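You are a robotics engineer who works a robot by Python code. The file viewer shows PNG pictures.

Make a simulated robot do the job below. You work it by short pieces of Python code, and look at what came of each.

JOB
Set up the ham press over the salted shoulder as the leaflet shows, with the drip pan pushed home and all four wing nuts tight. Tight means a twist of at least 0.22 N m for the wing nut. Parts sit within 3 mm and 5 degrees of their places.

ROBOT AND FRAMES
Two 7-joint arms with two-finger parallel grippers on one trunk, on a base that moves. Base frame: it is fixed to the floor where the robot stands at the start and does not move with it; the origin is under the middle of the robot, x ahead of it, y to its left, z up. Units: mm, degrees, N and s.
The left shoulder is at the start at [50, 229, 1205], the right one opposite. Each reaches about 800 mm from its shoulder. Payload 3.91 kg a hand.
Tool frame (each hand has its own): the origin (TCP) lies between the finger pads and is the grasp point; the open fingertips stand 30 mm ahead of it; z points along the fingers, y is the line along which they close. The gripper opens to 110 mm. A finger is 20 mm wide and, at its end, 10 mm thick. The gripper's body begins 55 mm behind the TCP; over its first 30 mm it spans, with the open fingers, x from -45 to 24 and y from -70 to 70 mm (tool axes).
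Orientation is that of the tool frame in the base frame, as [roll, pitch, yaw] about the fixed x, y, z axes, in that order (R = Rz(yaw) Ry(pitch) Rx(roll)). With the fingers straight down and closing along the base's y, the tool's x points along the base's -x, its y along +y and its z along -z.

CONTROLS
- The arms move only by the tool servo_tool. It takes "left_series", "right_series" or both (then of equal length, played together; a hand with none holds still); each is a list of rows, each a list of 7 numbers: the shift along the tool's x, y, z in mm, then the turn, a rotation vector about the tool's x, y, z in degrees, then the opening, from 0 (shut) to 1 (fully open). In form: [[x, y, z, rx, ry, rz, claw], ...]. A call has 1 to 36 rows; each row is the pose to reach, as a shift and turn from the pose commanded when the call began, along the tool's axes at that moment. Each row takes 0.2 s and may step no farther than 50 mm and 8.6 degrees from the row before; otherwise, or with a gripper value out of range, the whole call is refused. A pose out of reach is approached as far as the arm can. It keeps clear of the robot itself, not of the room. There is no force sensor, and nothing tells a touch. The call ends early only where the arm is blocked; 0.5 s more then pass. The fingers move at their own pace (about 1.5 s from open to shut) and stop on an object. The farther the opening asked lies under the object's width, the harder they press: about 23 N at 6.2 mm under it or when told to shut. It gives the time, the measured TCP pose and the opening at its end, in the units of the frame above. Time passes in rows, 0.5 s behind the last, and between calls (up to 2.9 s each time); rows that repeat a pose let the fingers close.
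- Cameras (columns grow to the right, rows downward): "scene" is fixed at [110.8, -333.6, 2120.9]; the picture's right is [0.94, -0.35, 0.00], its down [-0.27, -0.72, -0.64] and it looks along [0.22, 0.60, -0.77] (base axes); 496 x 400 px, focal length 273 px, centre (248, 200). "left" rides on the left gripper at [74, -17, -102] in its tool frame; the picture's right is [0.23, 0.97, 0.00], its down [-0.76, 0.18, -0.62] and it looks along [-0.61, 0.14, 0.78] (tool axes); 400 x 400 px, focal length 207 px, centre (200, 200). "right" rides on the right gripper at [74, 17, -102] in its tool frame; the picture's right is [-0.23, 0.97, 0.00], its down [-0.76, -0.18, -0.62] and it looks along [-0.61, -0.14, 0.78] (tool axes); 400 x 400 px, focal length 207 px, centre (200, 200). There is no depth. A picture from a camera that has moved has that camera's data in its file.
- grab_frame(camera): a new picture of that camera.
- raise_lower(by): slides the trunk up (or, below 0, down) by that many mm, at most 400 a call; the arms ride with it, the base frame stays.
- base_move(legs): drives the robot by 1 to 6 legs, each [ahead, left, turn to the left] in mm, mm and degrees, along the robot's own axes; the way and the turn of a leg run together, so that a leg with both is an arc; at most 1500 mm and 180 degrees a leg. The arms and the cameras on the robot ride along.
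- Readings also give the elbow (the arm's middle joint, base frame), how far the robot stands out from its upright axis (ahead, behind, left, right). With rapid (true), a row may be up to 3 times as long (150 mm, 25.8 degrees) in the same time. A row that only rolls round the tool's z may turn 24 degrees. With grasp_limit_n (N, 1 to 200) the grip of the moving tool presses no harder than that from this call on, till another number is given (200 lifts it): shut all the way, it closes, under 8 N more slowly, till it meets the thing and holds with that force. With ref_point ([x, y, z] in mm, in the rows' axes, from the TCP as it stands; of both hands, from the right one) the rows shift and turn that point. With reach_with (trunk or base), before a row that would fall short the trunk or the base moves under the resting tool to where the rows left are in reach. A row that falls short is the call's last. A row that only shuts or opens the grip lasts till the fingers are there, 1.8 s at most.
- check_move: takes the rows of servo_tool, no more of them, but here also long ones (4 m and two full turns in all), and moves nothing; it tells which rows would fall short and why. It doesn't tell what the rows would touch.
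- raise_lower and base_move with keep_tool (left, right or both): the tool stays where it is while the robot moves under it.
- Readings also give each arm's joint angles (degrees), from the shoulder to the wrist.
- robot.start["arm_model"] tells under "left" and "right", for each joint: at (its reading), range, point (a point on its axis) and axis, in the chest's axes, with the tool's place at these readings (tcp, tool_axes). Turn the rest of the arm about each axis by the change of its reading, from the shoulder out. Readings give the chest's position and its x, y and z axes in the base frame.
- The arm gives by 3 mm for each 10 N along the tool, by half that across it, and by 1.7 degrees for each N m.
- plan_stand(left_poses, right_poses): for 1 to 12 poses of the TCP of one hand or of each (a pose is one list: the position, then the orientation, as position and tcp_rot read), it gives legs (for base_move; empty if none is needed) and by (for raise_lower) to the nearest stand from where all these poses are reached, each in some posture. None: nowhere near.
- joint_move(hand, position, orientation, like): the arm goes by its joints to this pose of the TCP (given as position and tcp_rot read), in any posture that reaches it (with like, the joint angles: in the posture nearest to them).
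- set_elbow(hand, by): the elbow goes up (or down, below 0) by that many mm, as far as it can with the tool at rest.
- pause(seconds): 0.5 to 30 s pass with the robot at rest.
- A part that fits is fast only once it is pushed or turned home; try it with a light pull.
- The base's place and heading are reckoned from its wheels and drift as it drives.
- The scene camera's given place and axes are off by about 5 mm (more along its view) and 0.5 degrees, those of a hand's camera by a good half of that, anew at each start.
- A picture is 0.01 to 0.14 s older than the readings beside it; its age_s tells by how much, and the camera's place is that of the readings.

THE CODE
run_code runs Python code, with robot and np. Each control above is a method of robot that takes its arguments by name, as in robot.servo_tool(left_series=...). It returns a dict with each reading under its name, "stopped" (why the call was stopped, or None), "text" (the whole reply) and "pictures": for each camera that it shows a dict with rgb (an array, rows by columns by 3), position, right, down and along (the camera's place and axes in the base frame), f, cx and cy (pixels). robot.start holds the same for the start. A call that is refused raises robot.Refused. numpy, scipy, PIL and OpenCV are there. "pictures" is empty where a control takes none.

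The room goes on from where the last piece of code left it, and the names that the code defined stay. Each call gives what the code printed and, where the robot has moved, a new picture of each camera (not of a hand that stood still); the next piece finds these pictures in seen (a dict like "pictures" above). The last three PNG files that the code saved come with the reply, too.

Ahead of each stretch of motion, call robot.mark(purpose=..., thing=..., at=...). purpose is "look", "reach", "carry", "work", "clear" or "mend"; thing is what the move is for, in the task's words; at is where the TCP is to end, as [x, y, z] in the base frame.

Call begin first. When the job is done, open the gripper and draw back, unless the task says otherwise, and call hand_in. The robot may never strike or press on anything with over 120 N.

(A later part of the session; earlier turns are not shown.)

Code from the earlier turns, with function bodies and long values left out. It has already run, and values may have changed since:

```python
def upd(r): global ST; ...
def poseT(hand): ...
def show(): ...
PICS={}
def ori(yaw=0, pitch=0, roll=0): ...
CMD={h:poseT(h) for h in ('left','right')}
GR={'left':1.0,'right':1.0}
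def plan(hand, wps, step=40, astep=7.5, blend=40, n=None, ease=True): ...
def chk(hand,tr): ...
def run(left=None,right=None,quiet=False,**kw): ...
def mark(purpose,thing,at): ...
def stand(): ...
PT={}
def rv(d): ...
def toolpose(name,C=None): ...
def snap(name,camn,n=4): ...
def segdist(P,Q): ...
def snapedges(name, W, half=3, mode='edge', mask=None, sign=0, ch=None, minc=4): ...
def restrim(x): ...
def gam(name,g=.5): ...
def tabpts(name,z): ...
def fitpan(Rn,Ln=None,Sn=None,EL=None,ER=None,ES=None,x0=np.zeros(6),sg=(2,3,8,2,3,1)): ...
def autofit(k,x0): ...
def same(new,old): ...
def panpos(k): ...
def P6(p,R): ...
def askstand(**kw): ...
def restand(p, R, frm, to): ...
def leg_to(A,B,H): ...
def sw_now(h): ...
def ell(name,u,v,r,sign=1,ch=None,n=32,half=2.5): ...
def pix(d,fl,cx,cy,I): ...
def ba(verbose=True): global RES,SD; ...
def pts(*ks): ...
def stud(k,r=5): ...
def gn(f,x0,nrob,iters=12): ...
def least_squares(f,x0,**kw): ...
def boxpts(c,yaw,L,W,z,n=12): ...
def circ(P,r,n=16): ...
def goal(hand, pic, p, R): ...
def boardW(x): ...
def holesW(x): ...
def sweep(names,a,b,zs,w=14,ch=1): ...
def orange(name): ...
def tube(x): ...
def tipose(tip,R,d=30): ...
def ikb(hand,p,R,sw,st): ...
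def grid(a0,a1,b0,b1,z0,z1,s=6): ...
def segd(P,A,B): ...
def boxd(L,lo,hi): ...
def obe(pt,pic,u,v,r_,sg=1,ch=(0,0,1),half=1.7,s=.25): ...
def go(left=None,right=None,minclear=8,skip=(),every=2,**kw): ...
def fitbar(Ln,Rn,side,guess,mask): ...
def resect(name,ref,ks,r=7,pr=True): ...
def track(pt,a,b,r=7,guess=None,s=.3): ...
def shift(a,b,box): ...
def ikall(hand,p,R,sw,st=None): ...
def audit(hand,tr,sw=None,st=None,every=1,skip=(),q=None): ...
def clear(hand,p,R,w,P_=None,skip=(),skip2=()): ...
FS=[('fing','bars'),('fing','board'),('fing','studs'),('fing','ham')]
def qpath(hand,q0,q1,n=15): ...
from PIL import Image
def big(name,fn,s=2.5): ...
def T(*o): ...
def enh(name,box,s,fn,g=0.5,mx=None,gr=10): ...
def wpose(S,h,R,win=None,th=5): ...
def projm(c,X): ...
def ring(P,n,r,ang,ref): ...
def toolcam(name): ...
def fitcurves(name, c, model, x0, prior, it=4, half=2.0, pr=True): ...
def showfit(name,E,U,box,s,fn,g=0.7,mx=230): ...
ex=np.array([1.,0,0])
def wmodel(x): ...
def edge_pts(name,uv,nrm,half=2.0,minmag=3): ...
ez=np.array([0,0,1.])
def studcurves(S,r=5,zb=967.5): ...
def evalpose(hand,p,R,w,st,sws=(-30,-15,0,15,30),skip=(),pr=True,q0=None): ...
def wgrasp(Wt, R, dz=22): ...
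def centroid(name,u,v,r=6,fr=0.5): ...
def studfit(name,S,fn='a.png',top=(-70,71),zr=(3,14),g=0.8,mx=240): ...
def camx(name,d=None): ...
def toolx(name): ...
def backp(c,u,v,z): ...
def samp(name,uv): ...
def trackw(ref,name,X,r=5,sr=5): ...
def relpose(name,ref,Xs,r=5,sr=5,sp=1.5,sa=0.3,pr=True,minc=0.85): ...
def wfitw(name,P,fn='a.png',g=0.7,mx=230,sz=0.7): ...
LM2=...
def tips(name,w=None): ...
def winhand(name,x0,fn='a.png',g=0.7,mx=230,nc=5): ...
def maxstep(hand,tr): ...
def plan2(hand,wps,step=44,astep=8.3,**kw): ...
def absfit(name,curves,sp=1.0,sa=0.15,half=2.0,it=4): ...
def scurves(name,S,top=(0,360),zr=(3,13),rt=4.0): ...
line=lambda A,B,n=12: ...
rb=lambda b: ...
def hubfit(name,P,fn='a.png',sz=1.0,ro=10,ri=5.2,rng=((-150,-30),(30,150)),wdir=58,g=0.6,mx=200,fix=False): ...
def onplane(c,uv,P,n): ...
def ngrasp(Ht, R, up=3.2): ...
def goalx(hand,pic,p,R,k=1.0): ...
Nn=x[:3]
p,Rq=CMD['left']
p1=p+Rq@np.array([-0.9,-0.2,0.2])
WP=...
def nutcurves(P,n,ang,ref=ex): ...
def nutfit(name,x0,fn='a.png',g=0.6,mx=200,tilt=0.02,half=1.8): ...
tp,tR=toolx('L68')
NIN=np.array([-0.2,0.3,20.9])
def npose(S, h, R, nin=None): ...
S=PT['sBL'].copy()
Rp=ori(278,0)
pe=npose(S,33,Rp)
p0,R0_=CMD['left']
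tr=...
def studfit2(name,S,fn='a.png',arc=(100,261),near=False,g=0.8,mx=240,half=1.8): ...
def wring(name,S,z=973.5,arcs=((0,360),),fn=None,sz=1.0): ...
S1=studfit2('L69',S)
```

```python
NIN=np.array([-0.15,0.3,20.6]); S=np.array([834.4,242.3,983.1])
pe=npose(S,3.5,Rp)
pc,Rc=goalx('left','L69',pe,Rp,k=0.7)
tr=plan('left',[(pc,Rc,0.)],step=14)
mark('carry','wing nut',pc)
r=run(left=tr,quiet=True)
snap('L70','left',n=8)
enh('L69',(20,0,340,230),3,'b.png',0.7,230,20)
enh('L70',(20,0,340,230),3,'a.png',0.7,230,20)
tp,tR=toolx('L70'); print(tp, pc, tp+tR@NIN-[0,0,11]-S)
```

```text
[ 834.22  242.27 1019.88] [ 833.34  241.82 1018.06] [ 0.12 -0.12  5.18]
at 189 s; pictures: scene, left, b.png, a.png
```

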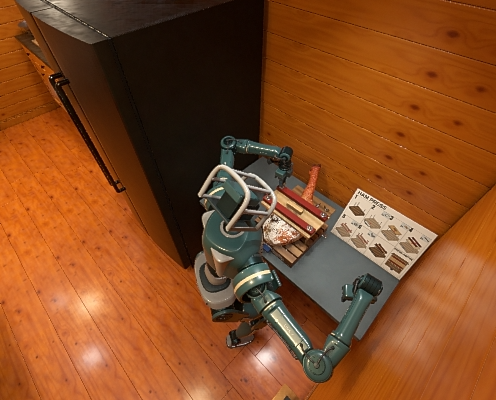

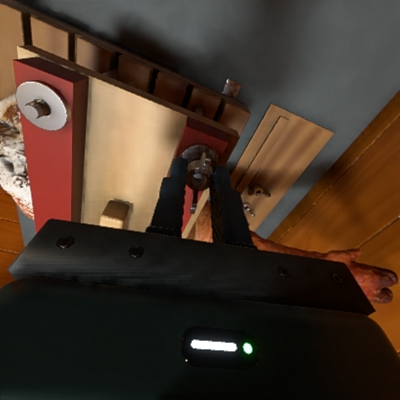

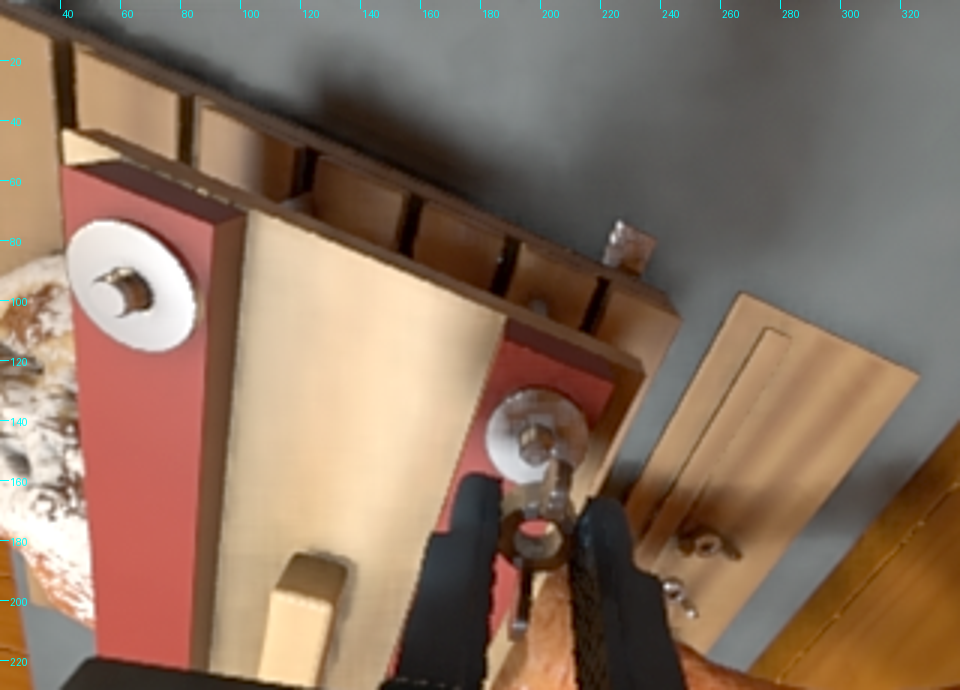

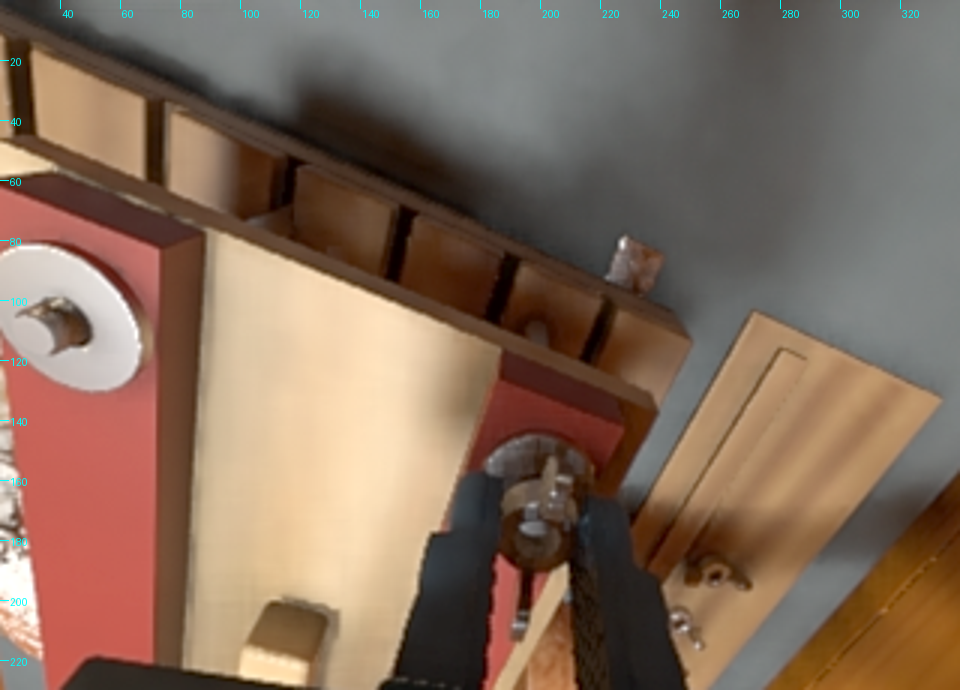

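```python
c=camx('L69')
LM5=[backp(c,u,v,z)[0] for u,v,z in [(90.3,74.3,967),(102.5,70.3,941.5),(224.3,127,967),(188.5,106,941.5),(234.3,123.3,941.5),(266.3,97,765),(326,124.7,765),(247,105,818),(65,96,977),(111,197,966),(256,181.5,777),(85,32,818),(41,55,967)]]
print(np.round(LM5,1))
relpose('L70','L69',LM5)
tp,tR=toolx('L70'); print(tp, tp+tR@NIN-[0,0,11]-S, tR[:,2])
```

```text
[[ 735.6  265.5  967. ]
 [ 735.8  265.2  941.5]
 [ 850.9  265.3  967. ]
 [ 815.9  264.1  941.5]
 [ 864.8  265.   941.5]
 [ 943.9  279.8  765. ]
 [1073.7  278.5  765. ]
 [ 903.8  265.1  818. ]
 [ 721.5  245.9  977. ]
 [ 763.   144.9  966. ]
 [1010.4  127.   777. ]
 [ 670.5  268.8  818. ]
 [ 700.8  265.5  967. ]]
L70 corr [ 0.8   0.16 -0.47  0.01  0.15 -0.05] sd [0.16 0.18 0.23 0.07 0.06 0.05]
   res [(np.float64(1.0), [0.2, 0.2]), (np.float64(0.99), [0.2, 0.1]), (np.float64(0.98), [-0.1, -0.1]), (np.float64(0.99), [0.2, 0.0]), (np.float64(0.95), [0.0, 0.1]), (np.float64(0.99), [0.0, -0.0]), (np.float64(1.0), [0.1, -0.2]), (np.float64(0.99), [0.3, 0.2]), (np.float64(0.92), [-0.5, -0.2]), (np.float64(0.99), [0.0, -0.2]), (np.float64(0.97), [-0.2, 0.0]), (np.float64(0.96), [-0.5, 0.1])]
[ 835.02  242.44 1019.41] [0.86 0.05 4.71] [-0.  0. -1.]
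at 189 s; pictures: none, as the robot has not moved
```

```python
p,Rq=CMD['left']; d=np.array([-0.9,0,0])
tr=[(p+d+[0,0,-2],Rq,0.),(p+d+[0,0,-5],Rq,0.),(p+d+[0,0,-7.7],Rq,0.)]
mark('carry','wing nut',tr[-1][0])
r=run(left=tr,quiet=True)
snap('L71','left',n=8)
relpose('L71','L69',LM5)
tp,tR=toolx('L71'); print(tp, CMD['left'][0], tp+tR@NIN-[0,0,11]-S, tR[:,2])
x=nutfit('L71',list(NIN)+[0,0,0],'b.png')
```

```text
L71 corr [ 0.94  0.51 -0.39 -0.03  0.28  0.01] sd [0.14 0.18 0.24 0.08 0.06 0.06]
   res [(np.float64(1.0), [0.5, 0.4]), (np.float64(0.97), [-0.1, -0.2]), (np.float64(0.98), [0.1, -0.0]), (np.float64(0.99), [0.1, 0.0]), (np.float64(0.93), [-0.0, 0.2]), (np.float64(0.99), [0.1, -0.1]), (np.float64(1.0), [0.0, 0.1]), (np.float64(0.98), [-0.0, -0.0]), (np.float64(0.92), [-0.4, -0.2]), (np.float64(0.99), [0.1, -0.5]), (np.float64(0.95), [-0.1, 0.0]), (np.float64(0.97), [-0.4, 0.4])]
[ 834.82  241.93 1013.89] [ 832.44  241.82 1010.36] [ 0.67 -0.51 -0.81] [-0. -0. -1.]
fit [ 0.99  0.15 19.35  0.09  0.01  0.  ] sd [0.39 0.1  0.6  0.02 0.01 1.  ] rms 0.45 n 45 / 50
at 190 s; pictures: scene, left, b.png
```

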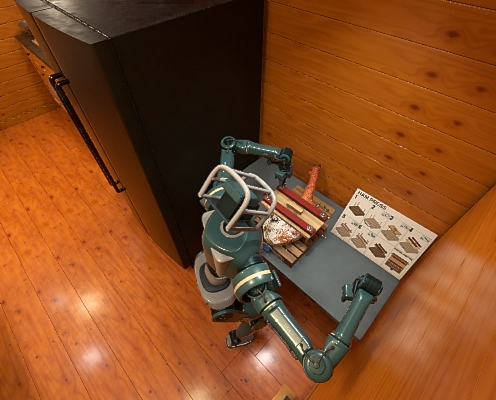

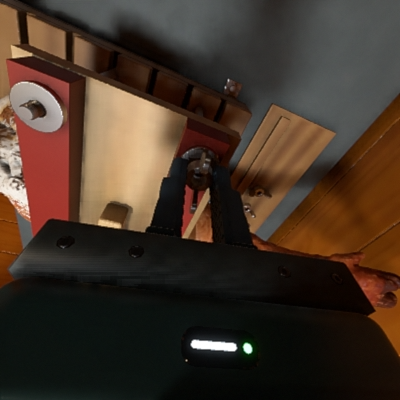

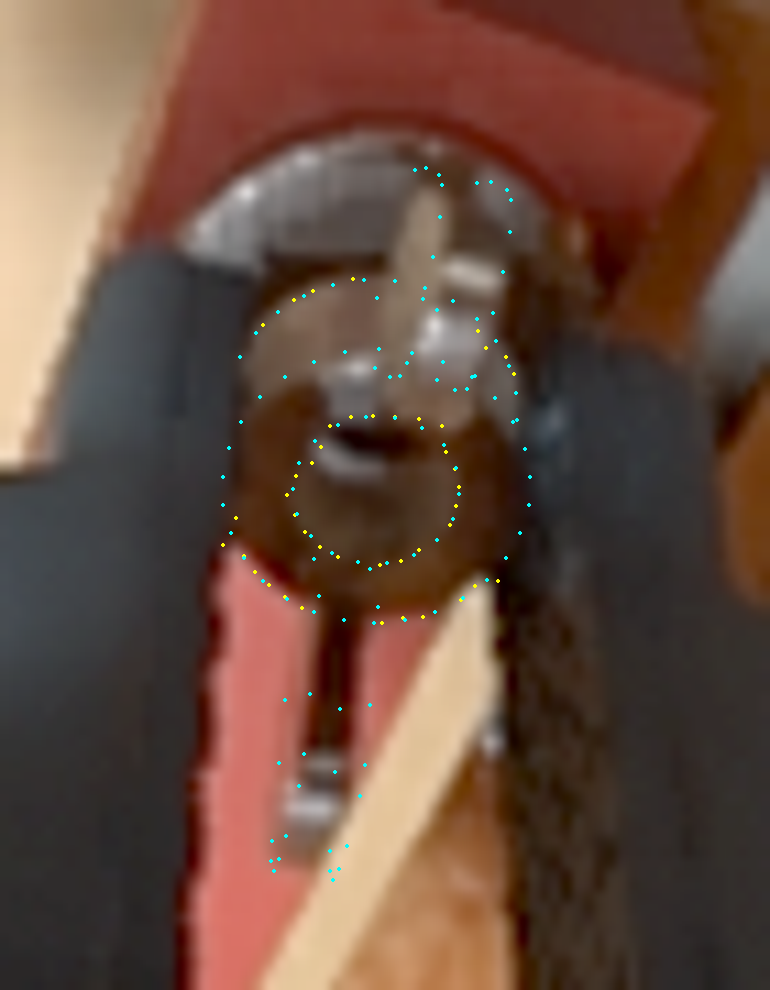

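```python
def rawrun(quiet=True,**ser):
    # ser: hand -> list of rows [x,y,z,rx,ry,rz,g] in the tool frame
    kw={k:v for k,v in ser.items() if k not in ('left','right')}
    r=robot.servo_tool(**{h+'_series':[list(map(float,x)) for x in ser[h]] for h in ('left','right') if h in ser},**kw); upd(r)
    for h in ('left','right'):
        if h in ser:
            x=np.array(ser[h][-1],float); p,R_=CMD[h]; CMD[h]=(p+R_@x[:3],R_@rv(x[3:6])); GR[h]=x[6]
    if r['stopped']: print('STOPPED',r['stopped'],r['text'][:500])
    if not quiet: show()
    return r
def turnrows(deg,dz,g,a0=0,z0=0,mx=23.8,xy=(0,0)):
    n=int(np.ceil(abs(deg)/mx+0.45)); w=np.ones(n); 
    if n>2: w[0]=w[-1]=(abs(deg)/mx-(n-2))/2 if abs(deg)/mx-(n-2)>1.1 else 0.78
    s=np.cumsum(w)/w.sum()
    assert np.max(np.diff(np.r_[0,s]))*abs(deg)<=23.95,(np.diff(np.r_[0,s])*deg)
    return [[xy[0],xy[1],z0+dz*k,0,0,a0+deg*k,g] for k in s]
rows_=turnrows(325,1.3,0.); print(len(rows_),np.round([x[5] for x in rows_],1))
mark('work','wing nut',CMD['left'][0]-[0,0,1.3])
r=rawrun(left=rows_,quiet=False)
snap('L72','left',n=8)
print(toolpose('L72')[0],CMD['left'][0])
enh('L72',(160,130,240,225),10,'a.png',0.6,200)
```

```text
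15 [ 17.4  39.7  62.1  84.4 106.7 129.  151.3 173.7 196.  218.3 240.6 262.9 285.3 307.6 325. ]
t 193.6 stopped None base [317.47 127.53] -25.7 chest z 1126.8 out [464.0, 295.0, 573.0, 590.0]
left [ 834.55  242.12 1011.5 ] [179.8   0.  133.3] w 18.9 elb [ 696.54  506.45 1169.5 ] q [110.3, 67.7, -100.5, 109.1, -80.2, 95.4, -160.0]
right [ 505.42 -376.38 1054.7 ] [ 179.7    6.3 -144.4] w 48.8 elb [ 198.47 -407.05 1159.  ] q [113.6, 78.6, -94.6, 109.9, -75.8, 100.4, 152.2]
[ 834.13  242.08 1011.7 ] [ 832.44  241.83 1009.06]
at 194 s; pictures: scene, left, a.png
```

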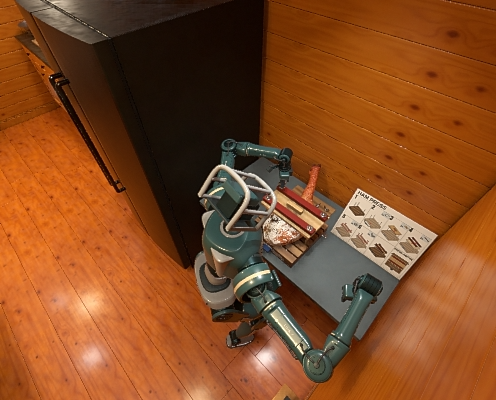

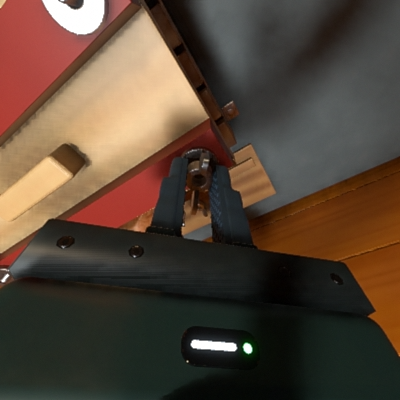

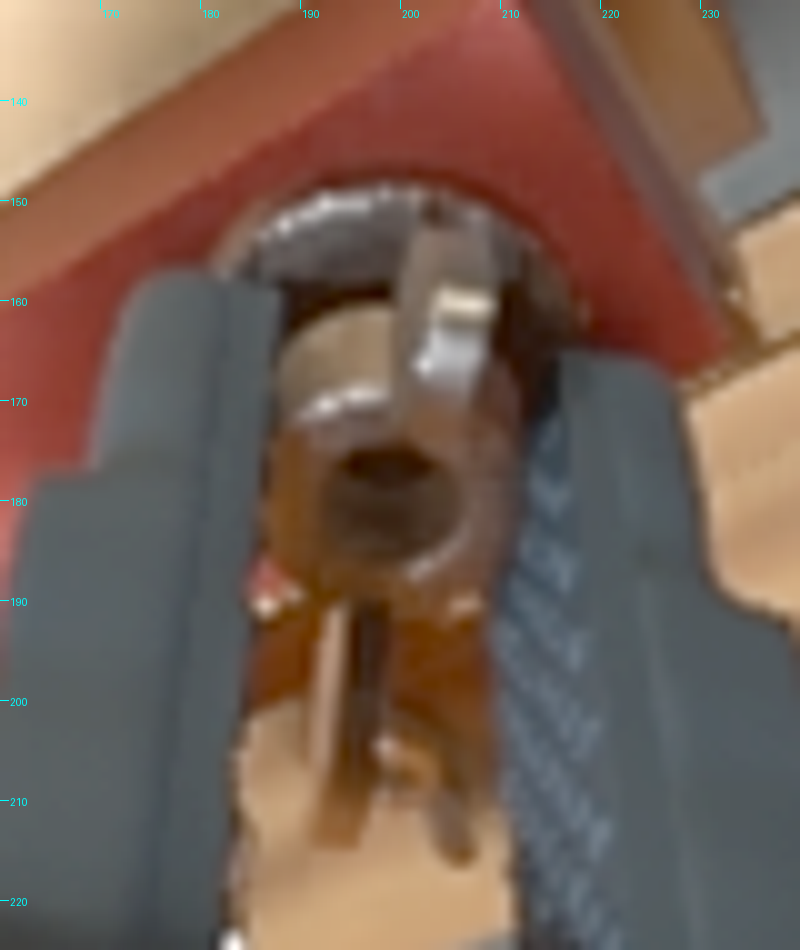

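```python
relpose('L72','L69',LM5)
tp,tR=toolx('L72'); print(tp,tR[:,2])
x=nutfit('L72',list(NIN)+[0,0,0],'b.png',tilt=0.003)
print(tp+tR@x[:3]-[0,0,11]-S)
sheet_=[]
def pair(names,box,s,fn,g=0.6,mx=200):
    ims=[]
    for n in names:
        a=(np.clip(PICS[n]['rgb'].astype(float)/mx,0,1)**g*255).astype(np.uint8)
        ims.append(np.array(Image.fromarray(a).crop(box).resize(((box[2]-box[0])*s,(box[3]-box[1])*s),Image.BICUBIC)))
    A=np.hstack(ims)
    for v in range((box[1]//10+1)*10,box[3],10): A[(v-box[1])*s,::6]=(0,255,255)
    Image.fromarray(A).save(fn)
pair(['L70','L71','L72'],(180,140,220,222),10,'a.png')
```

```text
L72 corr [ 0.38 -0.08  0.89 -0.24  0.1   0.13] sd [0.18 0.32 0.32 0.15 0.09 0.09]
   res [(np.float64(0.94), [-0.0, -0.2]), (np.float64(0.94), [-0.1, 0.1]), (np.float64(0.98), [-0.0, 0.2]), (np.float64(0.98), [-0.1, -0.0]), (np.float64(0.96), [0.2, 0.1])]
[ 834.5   241.99 1012.59] [-0. -0. -1.]
fit [-0.74  0.29 20.75  0.    0.    0.  ] sd [0.35 0.09 0.58 0.   0.01 1.  ] rms 0.31 n 43 / 50
[ 0.81 -0.66 -2.26]
at 194 s; pictures: b.png, a.png
```

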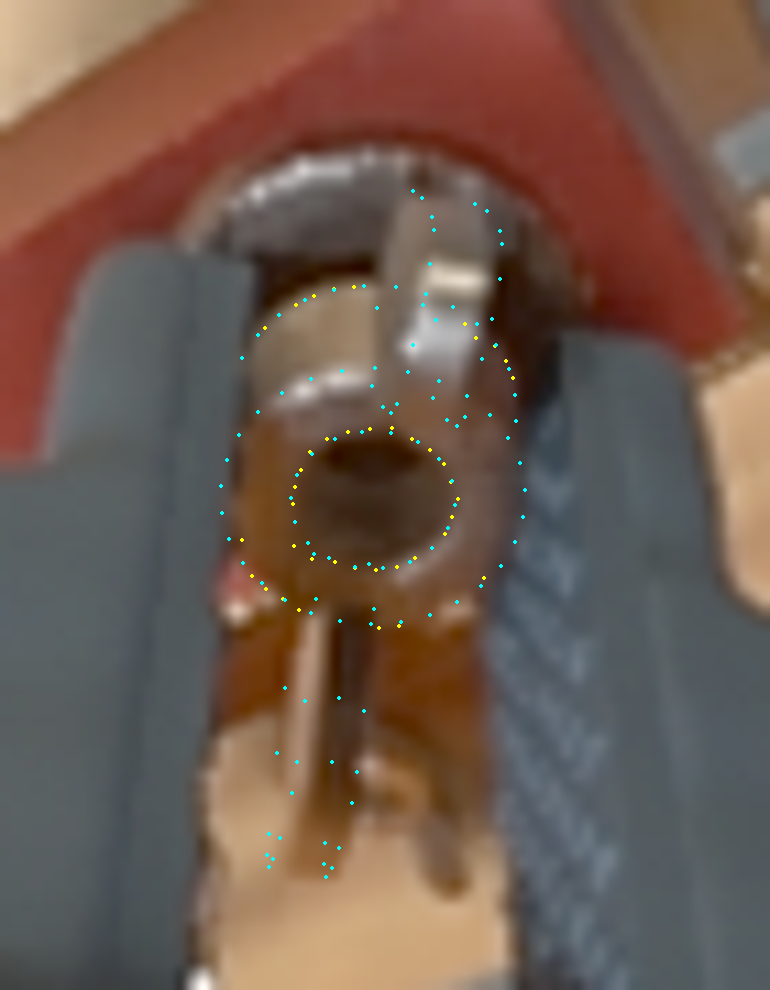

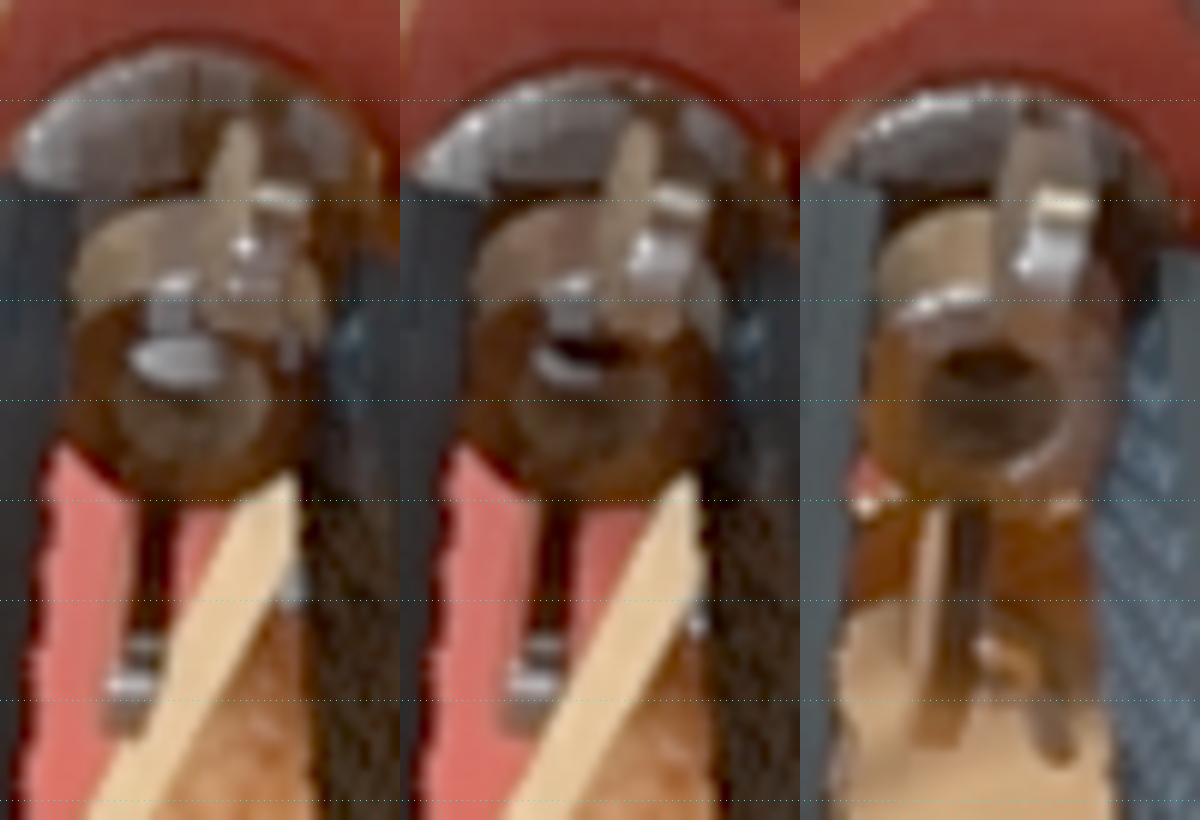

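```python
mark('work','wing nut',CMD['left'][0]+[0,0,4])
r=rawrun(left=[[0,0,-2.2,0,0,0,0],[0,0,-4.6,0,0,0,0]])
snap('L73','left',n=8)
print(toolpose('L73')[0],CMD['left'][0])
relpose('L73','L72',LM5)
tp,tR=toolx('L73'); print(tp,toolx('L72')[0])
pair(['L72','L73'],(180,140,220,222),10,'a.png')
```

```text
[ 835.37  241.81 1012.01] [ 832.44  241.81 1013.66]
L73 corr [-1.11  0.04  0.59 -0.04  0.2  -0.09] sd [0.2  0.23 0.28 0.1  0.07 0.08]
   res [(np.float64(0.97), [-0.1, -0.3]), (np.float64(0.99), [0.6, 0.4]), (np.float64(0.98), [-0.1, -0.0]), (np.float64(0.99), [0.1, -0.2]), (np.float64(1.0), [-0.0, -0.1]), (np.float64(0.99), [0.1, 0.1]), (np.float64(1.0), [-0.1, 0.0]), (np.float64(0.92), [-0.1, 0.1])]
[ 834.26  241.85 1012.6 ] [ 834.5   241.99 1012.59]
at 194 s; pictures: scene, a.png
```

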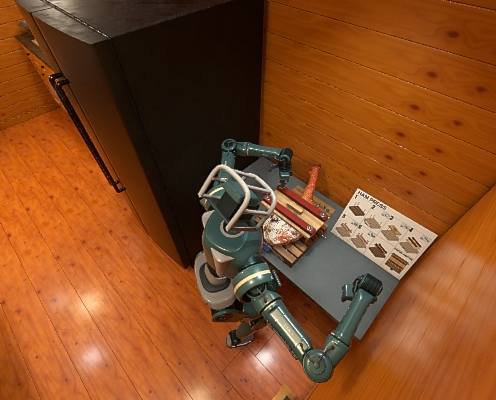

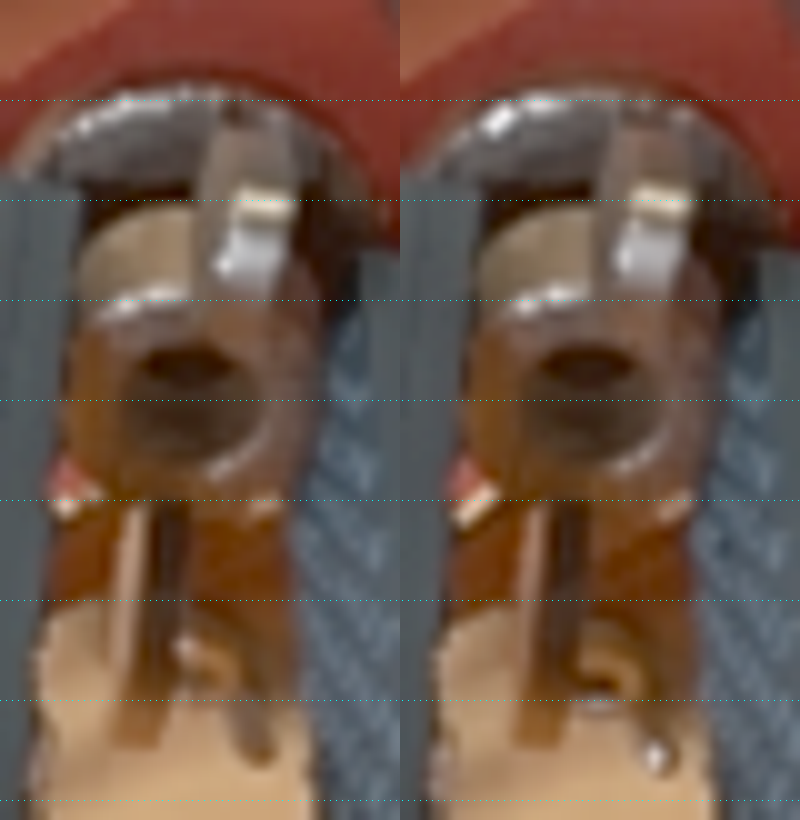

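```python
def nutover(name,P,ang,fn,s=14,g=0.6,mx=200,r=28):
    c=camx(name); U=projm(c,np.vstack(nutcurves(np.array(P,float),ez,ang))); u,v=projm(c,P)[0].astype(int)
    showfit(name,np.zeros((0,2)),U,(u-r,v-r,u+r,v+r),s,fn,g,mx)
N3=np.array([1011.2,124.4,777.3])
nutover('L47',N3,8,'a.png'); nutover('L51',N3,8,'b.png')
for pit in (24,28,32):
    R_=ori(278,pit); print(pit); evalpose('left',N3+[0,0,8.5]-R_[:,2]*25-R_[:,0]*3,R_,58,stand(),sws=(10,25))
```

```text
24
  sw 10 err 0.0 marg 45 q [78, 39, -98, 51, -68, 56, 127] elb [761, 369, 1073] [(-19, 'wrist', 'shank'), (-12, 'neck', 'shank'), (-4, 'fore', 'shank')]
  sw 25 err 0.0 marg 31 q [86, 38, -116, 51, -52, 51, 123] elb [767, 359, 1100] [(-19, 'wrist', 'shank'), (-12, 'neck', 'shank'), (-4, 'fore', 'shank')]
28
  sw 10 err 0.0 marg 48 q [77, 41, -97, 53, -64, 54, 124] elb [759, 379, 1070] [(-6, 'wrist', 'shank'), (0, 'body', 'shank'), (0, 'neck', 'shank')]
  sw 25 err 0.0 marg 31 q [85, 39, -116, 53, -48, 48, 119] elb [765, 369, 1098] [(-6, 'wrist', 'shank'), (0, 'body', 'shank'), (0, 'neck', 'shank')]
32
  sw 10 err 0.0 marg 51 q [76, 43, -96, 53, -60, 51, 120] elb [756, 388, 1067] [(0, 'body', 'shank'), (7, 'wrist', 'shank'), (11, 'neck', 'shank')]
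  sw 25 err 0.0 marg 31 q [85, 41, -116, 53, -43, 46, 114] elb [763, 378, 1095] [(0, 'body', 'shank'), (7, 'wrist', 'shank'), (11, 'neck', 'shank')]
at 194 s; pictures: a.png, b.png
```

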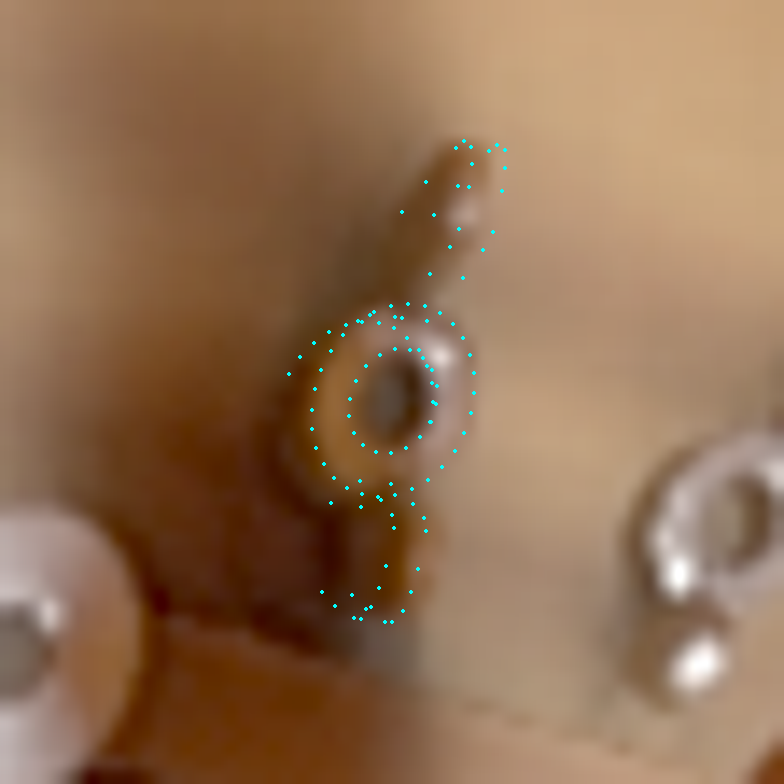

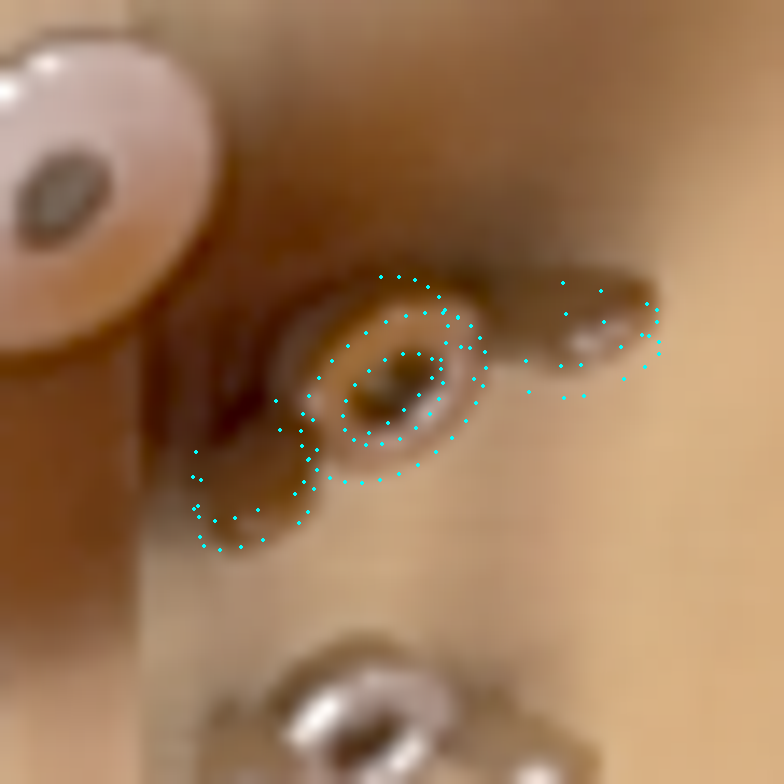

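```python
for yaw,pit in [(282,38),(282,44),(270,38),(270,42)]:
    R_=ori(yaw,pit); print('left',yaw,pit); evalpose('left',N3+[0,0,8.5]-R_[:,2]*25-R_[:,0]*3,R_,58,stand(),sws=(10,25))
stR=[317,108,1130,27.7]
for yaw,pit in [(102,16),(102,20),(102,24)]:
    R_=ori(yaw,pit); print('right N3',yaw,pit); evalpose('right',N3+[0,0,8.5]-R_[:,2]*25,R_,58,stR,sws=(10,25))
N2=np.array([1009.6,78,777.3]); N1=np.array([1026.3,21.3,777.3])
for yaw,pit,rol in [(163,0,0),(163,0,6),(163,0,-6),(163,0,-10),(138,0,0),(138,8,0),(138,4,-6),(73,8,0)]:
    R_=ori(yaw,pit,rol); print('right N2',yaw,pit,rol,(-R_[:,2]).round(2)); evalpose('right',N2-[0,0,8]-R_[:,2]*30,R_,30,stR,sws=(20,))
for yaw in (73,100):
    R_=ori(yaw,0); print('right N1',yaw); evalpose('right',N1-[0,0,9]-R_[:,2]*30,R_,30,stR,sws=(10,25))
```

```text
left 282 38
  sw 10 err 0.0 marg 52 q [74, 46, -95, 58, -56, 44, 120] elb [749, 407, 1062] [(1, 'body', 'shank'), (23, 'fore', 'bars'), (26, 'body', 'deck')]
  sw 25 err 0.0 marg 31 q [84, 45, -116, 58, -37, 39, 112] elb [758, 396, 1092] [(1, 'body', 'shank'), (26, 'body', 'deck'), (26, 'neck', 'shank')]
left 282 44
  sw 10 err 0.0 marg 53 q [71, 48, -94, 58, -47, 42, 111] elb [744, 417, 1054] [(11, 'body', 'shank'), (21, 'body', 'deck'), (25, 'fore', 'board')]
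  sw 25 err 0.0 marg 32 q [81, 46, -115, 58, -27, 37, 102] elb [754, 406, 1085] [(11, 'body', 'shank'), (21, 'body', 'deck'), (29, 'fore', 'bars')]
left 270 38
  sw 10 err 0.0 marg 43 q [74, 41, -95, 45, -48, 56, 101] elb [756, 378, 1057] [(14, 'body', 'shank'), (24, 'wrist', 'shank'), (25, 'fore', 'bars')]
  sw 25 err 0.0 marg 33 q [81, 40, -114, 45, -31, 53, 96] elb [762, 370, 1080] [(14, 'body', 'shank'), (24, 'wrist', 'shank'), (29, 'neck', 'shank')]
left 270 42
  sw 10 err 0.0 marg 42 q [72, 41, -94, 44, -43, 56, 97] elb [754, 382, 1051] [(21, 'body', 'shank'), (27, 'fore', 'bars'), (31, 'fore', 'board')]
  sw 25 err 0.0 marg 34 q [80, 40, -113, 44, -25, 53, 91] elb [761, 374, 1074] [(21, 'body', 'shank'), (31, 'fore', 'bars'), (35, 'body', 'deck')]
right N3 102 16
  sw 10 err 0.0 marg 37 q [79, 32, -98, 39, -69, 69, 107] elb [773, -79, 1074] [(-1, 'wrist', 'shank'), (0, 'body', 'shank'), (5, 'neck', 'shank')]
  sw 25 err 0.0 marg 32 q [84, 31, -115, 39, -54, 64, 104] elb [776, -72, 1094] [(-1, 'wrist', 'shank'), (0, 'body', 'shank'), (5, 'neck', 'shank')]
right N3 102 20
  sw 10 err 0.0 marg 36 q [78, 33, -97, 38, -65, 68, 104] elb [772, -85, 1071] [(0, 'body', 'shank'), (12, 'wrist', 'shank'), (16, 'neck', 'shank')]
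  sw 25 err 0.0 marg 33 q [83, 32, -114, 38, -50, 63, 101] elb [776, -78, 1091] [(0, 'body', 'shank'), (12, 'wrist', 'shank'), (16, 'neck', 'shank')]
right N3 102 24
  sw 10 err 0.0 marg 35 q [77, 34, -97, 37, -61, 67, 100] elb [772, -90, 1068] [(1, 'body', 'shank'), (15, 'fore', 'studs'), (23, 'body', 'wall')]
  sw 25 err 0.0 marg 33 q [82, 33, -114, 37, -45, 63, 97] elb [775, -83, 1087] [(1, 'body', 'shank'), (23, 'body', 'wall'), (25, 'wrist', 'shank')]
right N2 163 0 0 [-0. -0.  1.]
  sw 20 err 0.0 marg 37 q [83, 33, -110, 45, -77, 69, 55] elb [776, -82, 1091] [(-16, 'wrist', 'shank'), (-1, 'fore', 'shank'), (-1, 'neck', 'shank')]
right N2 163 0 6 [0.03 0.1  0.99]
  sw 20 err 0.0 marg 34 q [82, 27, -109, 36, -79, 75, 54] elb [774, -51, 1083] [(-36, 'wrist', 'shank'), (-21, 'fore', 'shank'), (-19, 'neck', 'shank')]
right N2 163 0 -6 [-0.03 -0.1   0.99]
  sw 20 err 0.0 marg 37 q [84, 38, -110, 51, -75, 63, 55] elb [774, -107, 1095] [(3, 'wrist', 'shank'), (10, 'body', 'shank'), (15, 'neck', 'shank')]
right N2 163 0 -10 [-0.05 -0.17  0.98]
  sw 20 err 0.0 marg 37 q [84, 40, -110, 54, -73, 59, 54] elb [772, -123, 1097] [(6, 'body', 'shank'), (15, 'wrist', 'shank'), (21, 'cam', 'wall')]
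right N2 138 0 0 [-0. -0.  1.]
  sw 20 err 0.0 marg 37 q [83, 33, -110, 45, -77, 69, 80] elb [776, -82, 1091] [(-16, 'wrist', 'shank'), (-1, 'fore', 'shank'), (-1, 'neck', 'shank')]
right N2 138 8 0 [ 0.1  -0.09  0.99]
  sw 20 err 0.0 marg 31 q [81, 30, -108, 33, -67, 74, 69] elb [774, -66, 1080] [(8, 'wrist', 'shank'), (23, 'cam', 'wall'), (23, 'neck', 'shank')]
right N2 138 4 -6 [-0.02 -0.12  0.99]
  sw 20 err 0.0 marg 37 q [83, 38, -110, 50, -73, 63, 78] elb [774, -109, 1094] [(8, 'wrist', 'shank'), (20, 'neck', 'shank'), (23, 'body', 'shank')]
right N2 73 8 0 [-0.04 -0.13  0.99]
  sw 20 err 0.0 marg 27 q [84, 39, -110, 53, -74, 61, 145] elb [773, -116, 1096] [(0, 'body', 'shank'), (9, 'wrist', 'shank'), (19, 'neck', 'shank')]
right N1 73
  sw 10 err 0.0 marg 34 q [78, 38, -97, 42, -86, 73, 138] elb [770, -112, 1073] [(13, 'cam', 'leaflet'), (14, 'body', 'wall'), (23, 'fore', 'studs')]
  sw 25 err 0.0 marg 32 q [84, 37, -115, 42, -72, 68, 137] elb [775, -104, 1095] [(13, 'cam', 'leaflet'), (14, 'body', 'wall'), (29, 'body', 'shank')]
right N1 100
  sw 10 err 0.0 marg 40 q [78, 38, -97, 42, -86, 73, 111] elb [770, -112, 1073] [(-16, 'cam', 'leaflet'), (21, 'body', 'wall'), (23, 'fore', 'studs')]
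  sw 25 err 0.0 marg 32 q [84, 37, -115, 42, -72, 68, 110] elb [775, -104, 1095] [(-16, 'cam', 'leaflet'), (21, 'body', 'wall'), (35, 'fore', 'studs')]
at 194 s; pictures: none, as the robot has not moved
```

```python
Rg=ori(270,42); zt=Rg[:,2]
def cornerpose(C,R): return np.array(C)-R@np.array([10,0,30.])
pg=cornerpose([N3[0],N3[1]+0.8,777.8],Rg); print(pg)
p,Rq=CMD['left']
y0=278-325
def smooth(n): 
    t=np.linspace(0,1,n+1)[1:]; return t
from scipy.interpolate import PchipInterpolator
n=14
ks=np.array([0,1,3,6,10,14]); Pk=np.array([p,p+[0,0,5],p+[2,1,34],[875,258,1058],[945,285,1035],[995,295,965]])
f=PchipInterpolator(ks,Pk); s=np.cumsum(np.r_[0.35,np.ones(n-1)]); s/=s[-1]
tr=[(p,Rq,0.53)]+[(f(k+1),ori(y0+(270-y0)*s[k],0),0.53) for k in range(n)]
print(np.diff(np.r_[0,s]).max()*(270-y0))
sv=CMD['left']; CMD['left']=tr[-1][:2]
tr2=plan2('left',[(np.array([1008,275,885.]),ori(270,24),0.53),(pg+[0,75,28],Rg,0.53),(pg+[0,26,18],Rg,0.53)],blend=50)
CMD['left']=sv
print(len(tr),len(tr2)); 
for t in tr2: print(t[0].round(1), np.degrees(np.arccos(-t[1][2,2])).round(1))
audit('left',tr+tr2,skip=FS); audit('left',tr+tr2,sw=20,skip=FS)
print(chk('left',tr+tr2))
```

```text
[1011.2   137.84  806.79]
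23.745318352059947
15 9
[996.4 292.9 956.7] 2.5
[999.3 288.5 938.8] 7.9
[1003.3  281.7  913.9] 15.0
[1006.6  270.4  889.8] 22.1
[1008.9  254.2  869.2] 29.3
[1010.3  228.8  848.6] 36.4
[1011.1  199.9  833.1] 42.0
[1011.2  176.8  827.4] 42.0
[1011.2  163.8  824.8] 42.0
left joint margin 12 end q [ 69.  46. -82.  48. -53.  60. 100.] elbow [ 746.  406. 1047.] [(27, ('body', 'shank'), [1011.0, 164.0, 825.0]), (39, ('body', 'wall'), [1011.0, 200.0, 833.0]), (44, ('body', 'deck'), [1011.0, 164.0, 825.0]), (48, ('fore', 'bars'), [1011.0, 164.0, 825.0])]
left joint margin 7 end q [  80.   45. -107.   48.  -32.   55.   93.] elbow [ 755.  400. 1079.] [(27, ('body', 'shank'), [1011.0, 164.0, 825.0]), (39, ('body', 'wall'), [1011.0, 200.0, 833.0]), (44, ('body', 'deck'), [1011.0, 164.0, 825.0]), (48, ('neck', 'shank'), [1011.0, 164.0, 825.0])]
left hand would fall short: row 10, 11, 12, 13, 14, 15, 16, 17, 18, 19, 20, 21, 22, 23, 24 (row 10: joint 7 at its end (1 is at the shoulder); short by 10.0 mm and 167.0 degrees; another posture of the arm reaches the last pose; with reach_with the robot looks for a place from which the rows are in reach)
at 194 s; pictures: scene
```

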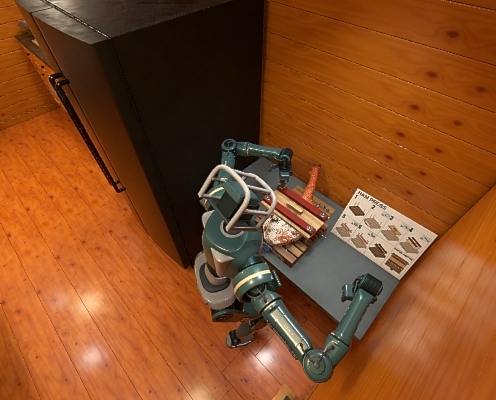

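```python
from scipy.spatial.transform import Rotation as Rot_
def rows(hand,tr):
    p0,R0=CMD[hand]; out=[]; prev=np.zeros(3)
    for p,R_,g in tr:
        v=np.degrees(Rot_.from_matrix(R0.T@R_).as_rotvec()); m=np.linalg.norm(v)
        if m>1e-6:
            v=min([v*(1+360*k/m) for k in (-1,0,1)],key=lambda w:np.linalg.norm(w-prev))
        elif np.linalg.norm(prev)>180: v=prev/np.linalg.norm(prev)*360
        v[np.abs(v)<1e-6]=0
        prev=v; out.append([float(x) for x in np.r_[R0.T@(np.array(p)-p0),v,g]])
    return out
# keep the roll exactly about the tool's own axis
p,Rq=CMD['left']; print(Rq[:,2], Rot_.from_matrix(Rq.T@ori(y0,0)).as_rotvec()*57.3)
tr=[(p,Rq,0.53)]+[(f(k+1),Rq@rv([0,0,-317*s[k]]),0.53) for k in range(n)]
print(np.round(rows('left',tr),1)[[1,7,-1]]); print(chk('left',tr))
mark('clear','wing nut',tr[3][0])
r=run(left=tr,quiet=True)
tr2=plan2('left',[(np.array([1008,275,885.]),ori(270,24),0.53),(pg+[0,75,28],Rg,0.53),(pg+[0,26,18],Rg,0.53)],blend=50)
mark('reach','wing nut',pg)
r=go(left=tr2)
snap('L74','left',n=8)
nutover('L74',N3,12,'a.png',s=11,r=42)
```

```text
[ 0.  0. -1.] [ 0.23 -0.14  0.14]
[[   0.     0.    -5.     0.     0.    -8.3    0.5]
 [ -23.7   59.1  -42.2    0.     0.  -150.8    0.5]
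 [ -72.5  154.8   49.1    0.     0.  -317.     0.5]]
every row is in reach
Traceback (most recent call last):
  File "code172", line 18, in <module>
    r=run(left=tr,quiet=True)
  File "code8", line 46, in run
    r=upd(robot.servo_tool(**{h+'_series':rows(h,t[i:i+36]) for h,t in trs.items()},**kw))
          ~~~~~~~~~~~~~~~~^^^^^^^^^^^^^^^^^^^^^^^^^^^^^^^^^^^^^^^^^^^^^^^^^^^^^^^^^^^^^^^
Refused: row 3 steps farther than a row can; nothing moved
at 194 s; pictures: scene
```

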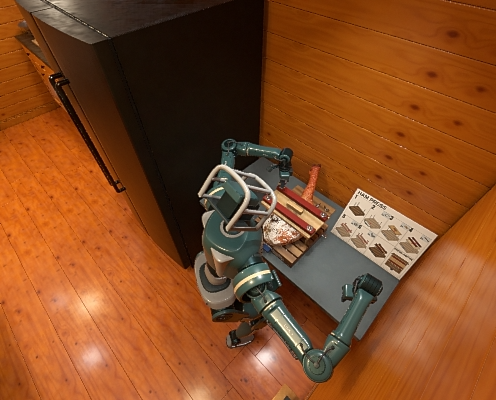

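```python
mark('clear','wing nut',tr[3][0])
r=run(left=tr,quiet=True,rapid=True)
print(r['stopped'], poseT('left')[0], r['left_joint angles'] if 'left_joint angles' in r else '')
if not r['stopped']:
    tr2=plan2('left',[(np.array([1008,275,885.]),ori(270,24),0.53),(pg+[0,75,28],Rg,0.53),(pg+[0,26,18],Rg,0.53)],blend=50)
    mark('reach','wing nut',pg)
    r=go(left=tr2)
    snap('L74','left',n=8)
    nutover('L74',N3,12,'a.png',s=11,r=42)
```

```text
None [995.98 294.93 967.1 ] [108.7, 53.5, -117.4, 65.2, -75.1, 84.0, 124.5]
left joint margin 30 end q [  77.   46. -102.   48.  -36.   56.   95.] elbow [ 753.  402. 1074.] [(27, ('body', 'shank'), [1011.0, 164.0, 825.0]), (39, ('body', 'wall'), [1011.0, 200.0, 833.0]), (44, ('body', 'deck'), [1011.0, 164.0, 825.0]), (48, ('neck', 'shank'), [1011.0, 164.0, 825.0])]
t 200.5 stopped None base [317.47 127.53] -25.7 chest z 1129.1 out [658.0, 295.0, 505.0, 590.0]
left [1011.54  161.24  826.7 ] [-179.6   42.    90.3] w 58.1 elb [ 751.    402.18 1068.  ] q [75.3, 45.5, -97.2, 47.2, -40.4, 57.5, 96.4]
right [ 505.62 -376.91 1056.3 ] [ 179.7    6.3 -144.4] w 48.8 elb [ 202.22 -406.78 1159.1 ] q [113.5, 78.7, -94.7, 110.0, -75.9, 100.2, 152.1]
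left err [ 0.34 -2.6   1.91] [-0.0, 0.3, 0.03]
at 200 s; pictures: scene, left, a.png
```

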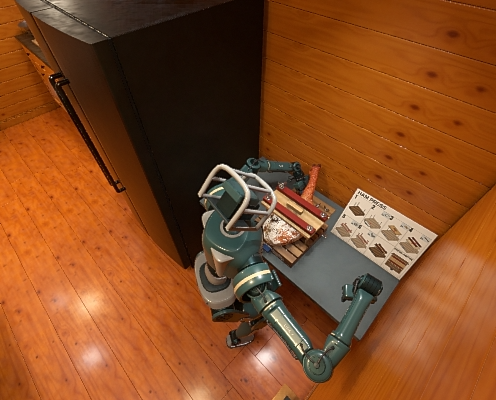

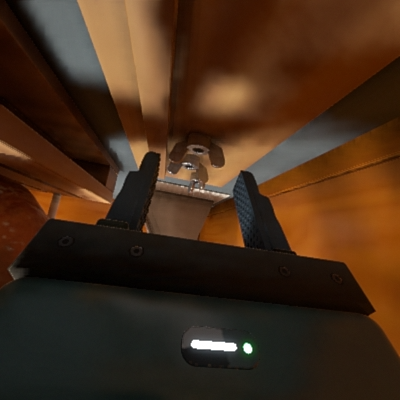

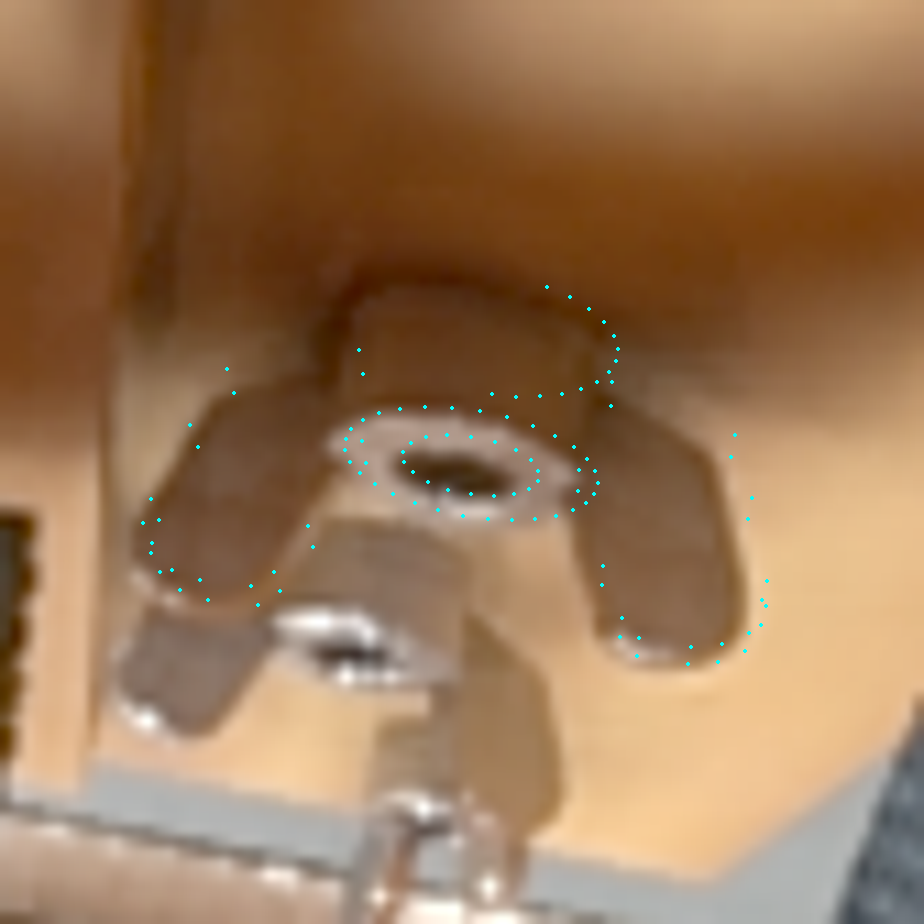

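```python
pc=pg+[-1.5,1.5,-0.6]
tr=plan('left',[(pc,Rg,0.53)],step=15)+[(pc,Rg,0.53),(pc,Rg,0.)]
mark('reach','wing nut',pc)
r=run(left=tr,quiet=True)
snap('L75','left',n=8)
tp,tR=toolx('L75'); print(tp,pg,PICS['L75']['w'],tp+tR@np.array([10,0,30]))
nutover('L75',N3+[-0.5,0,0],12,'a.png',s=10,r=48)
```

```text
[1009.97  138.88  808.45] [1011.2   137.84  806.79] 46.2 [1009.83  126.25  779.46]
at 203 s; pictures: scene, left, a.png
```

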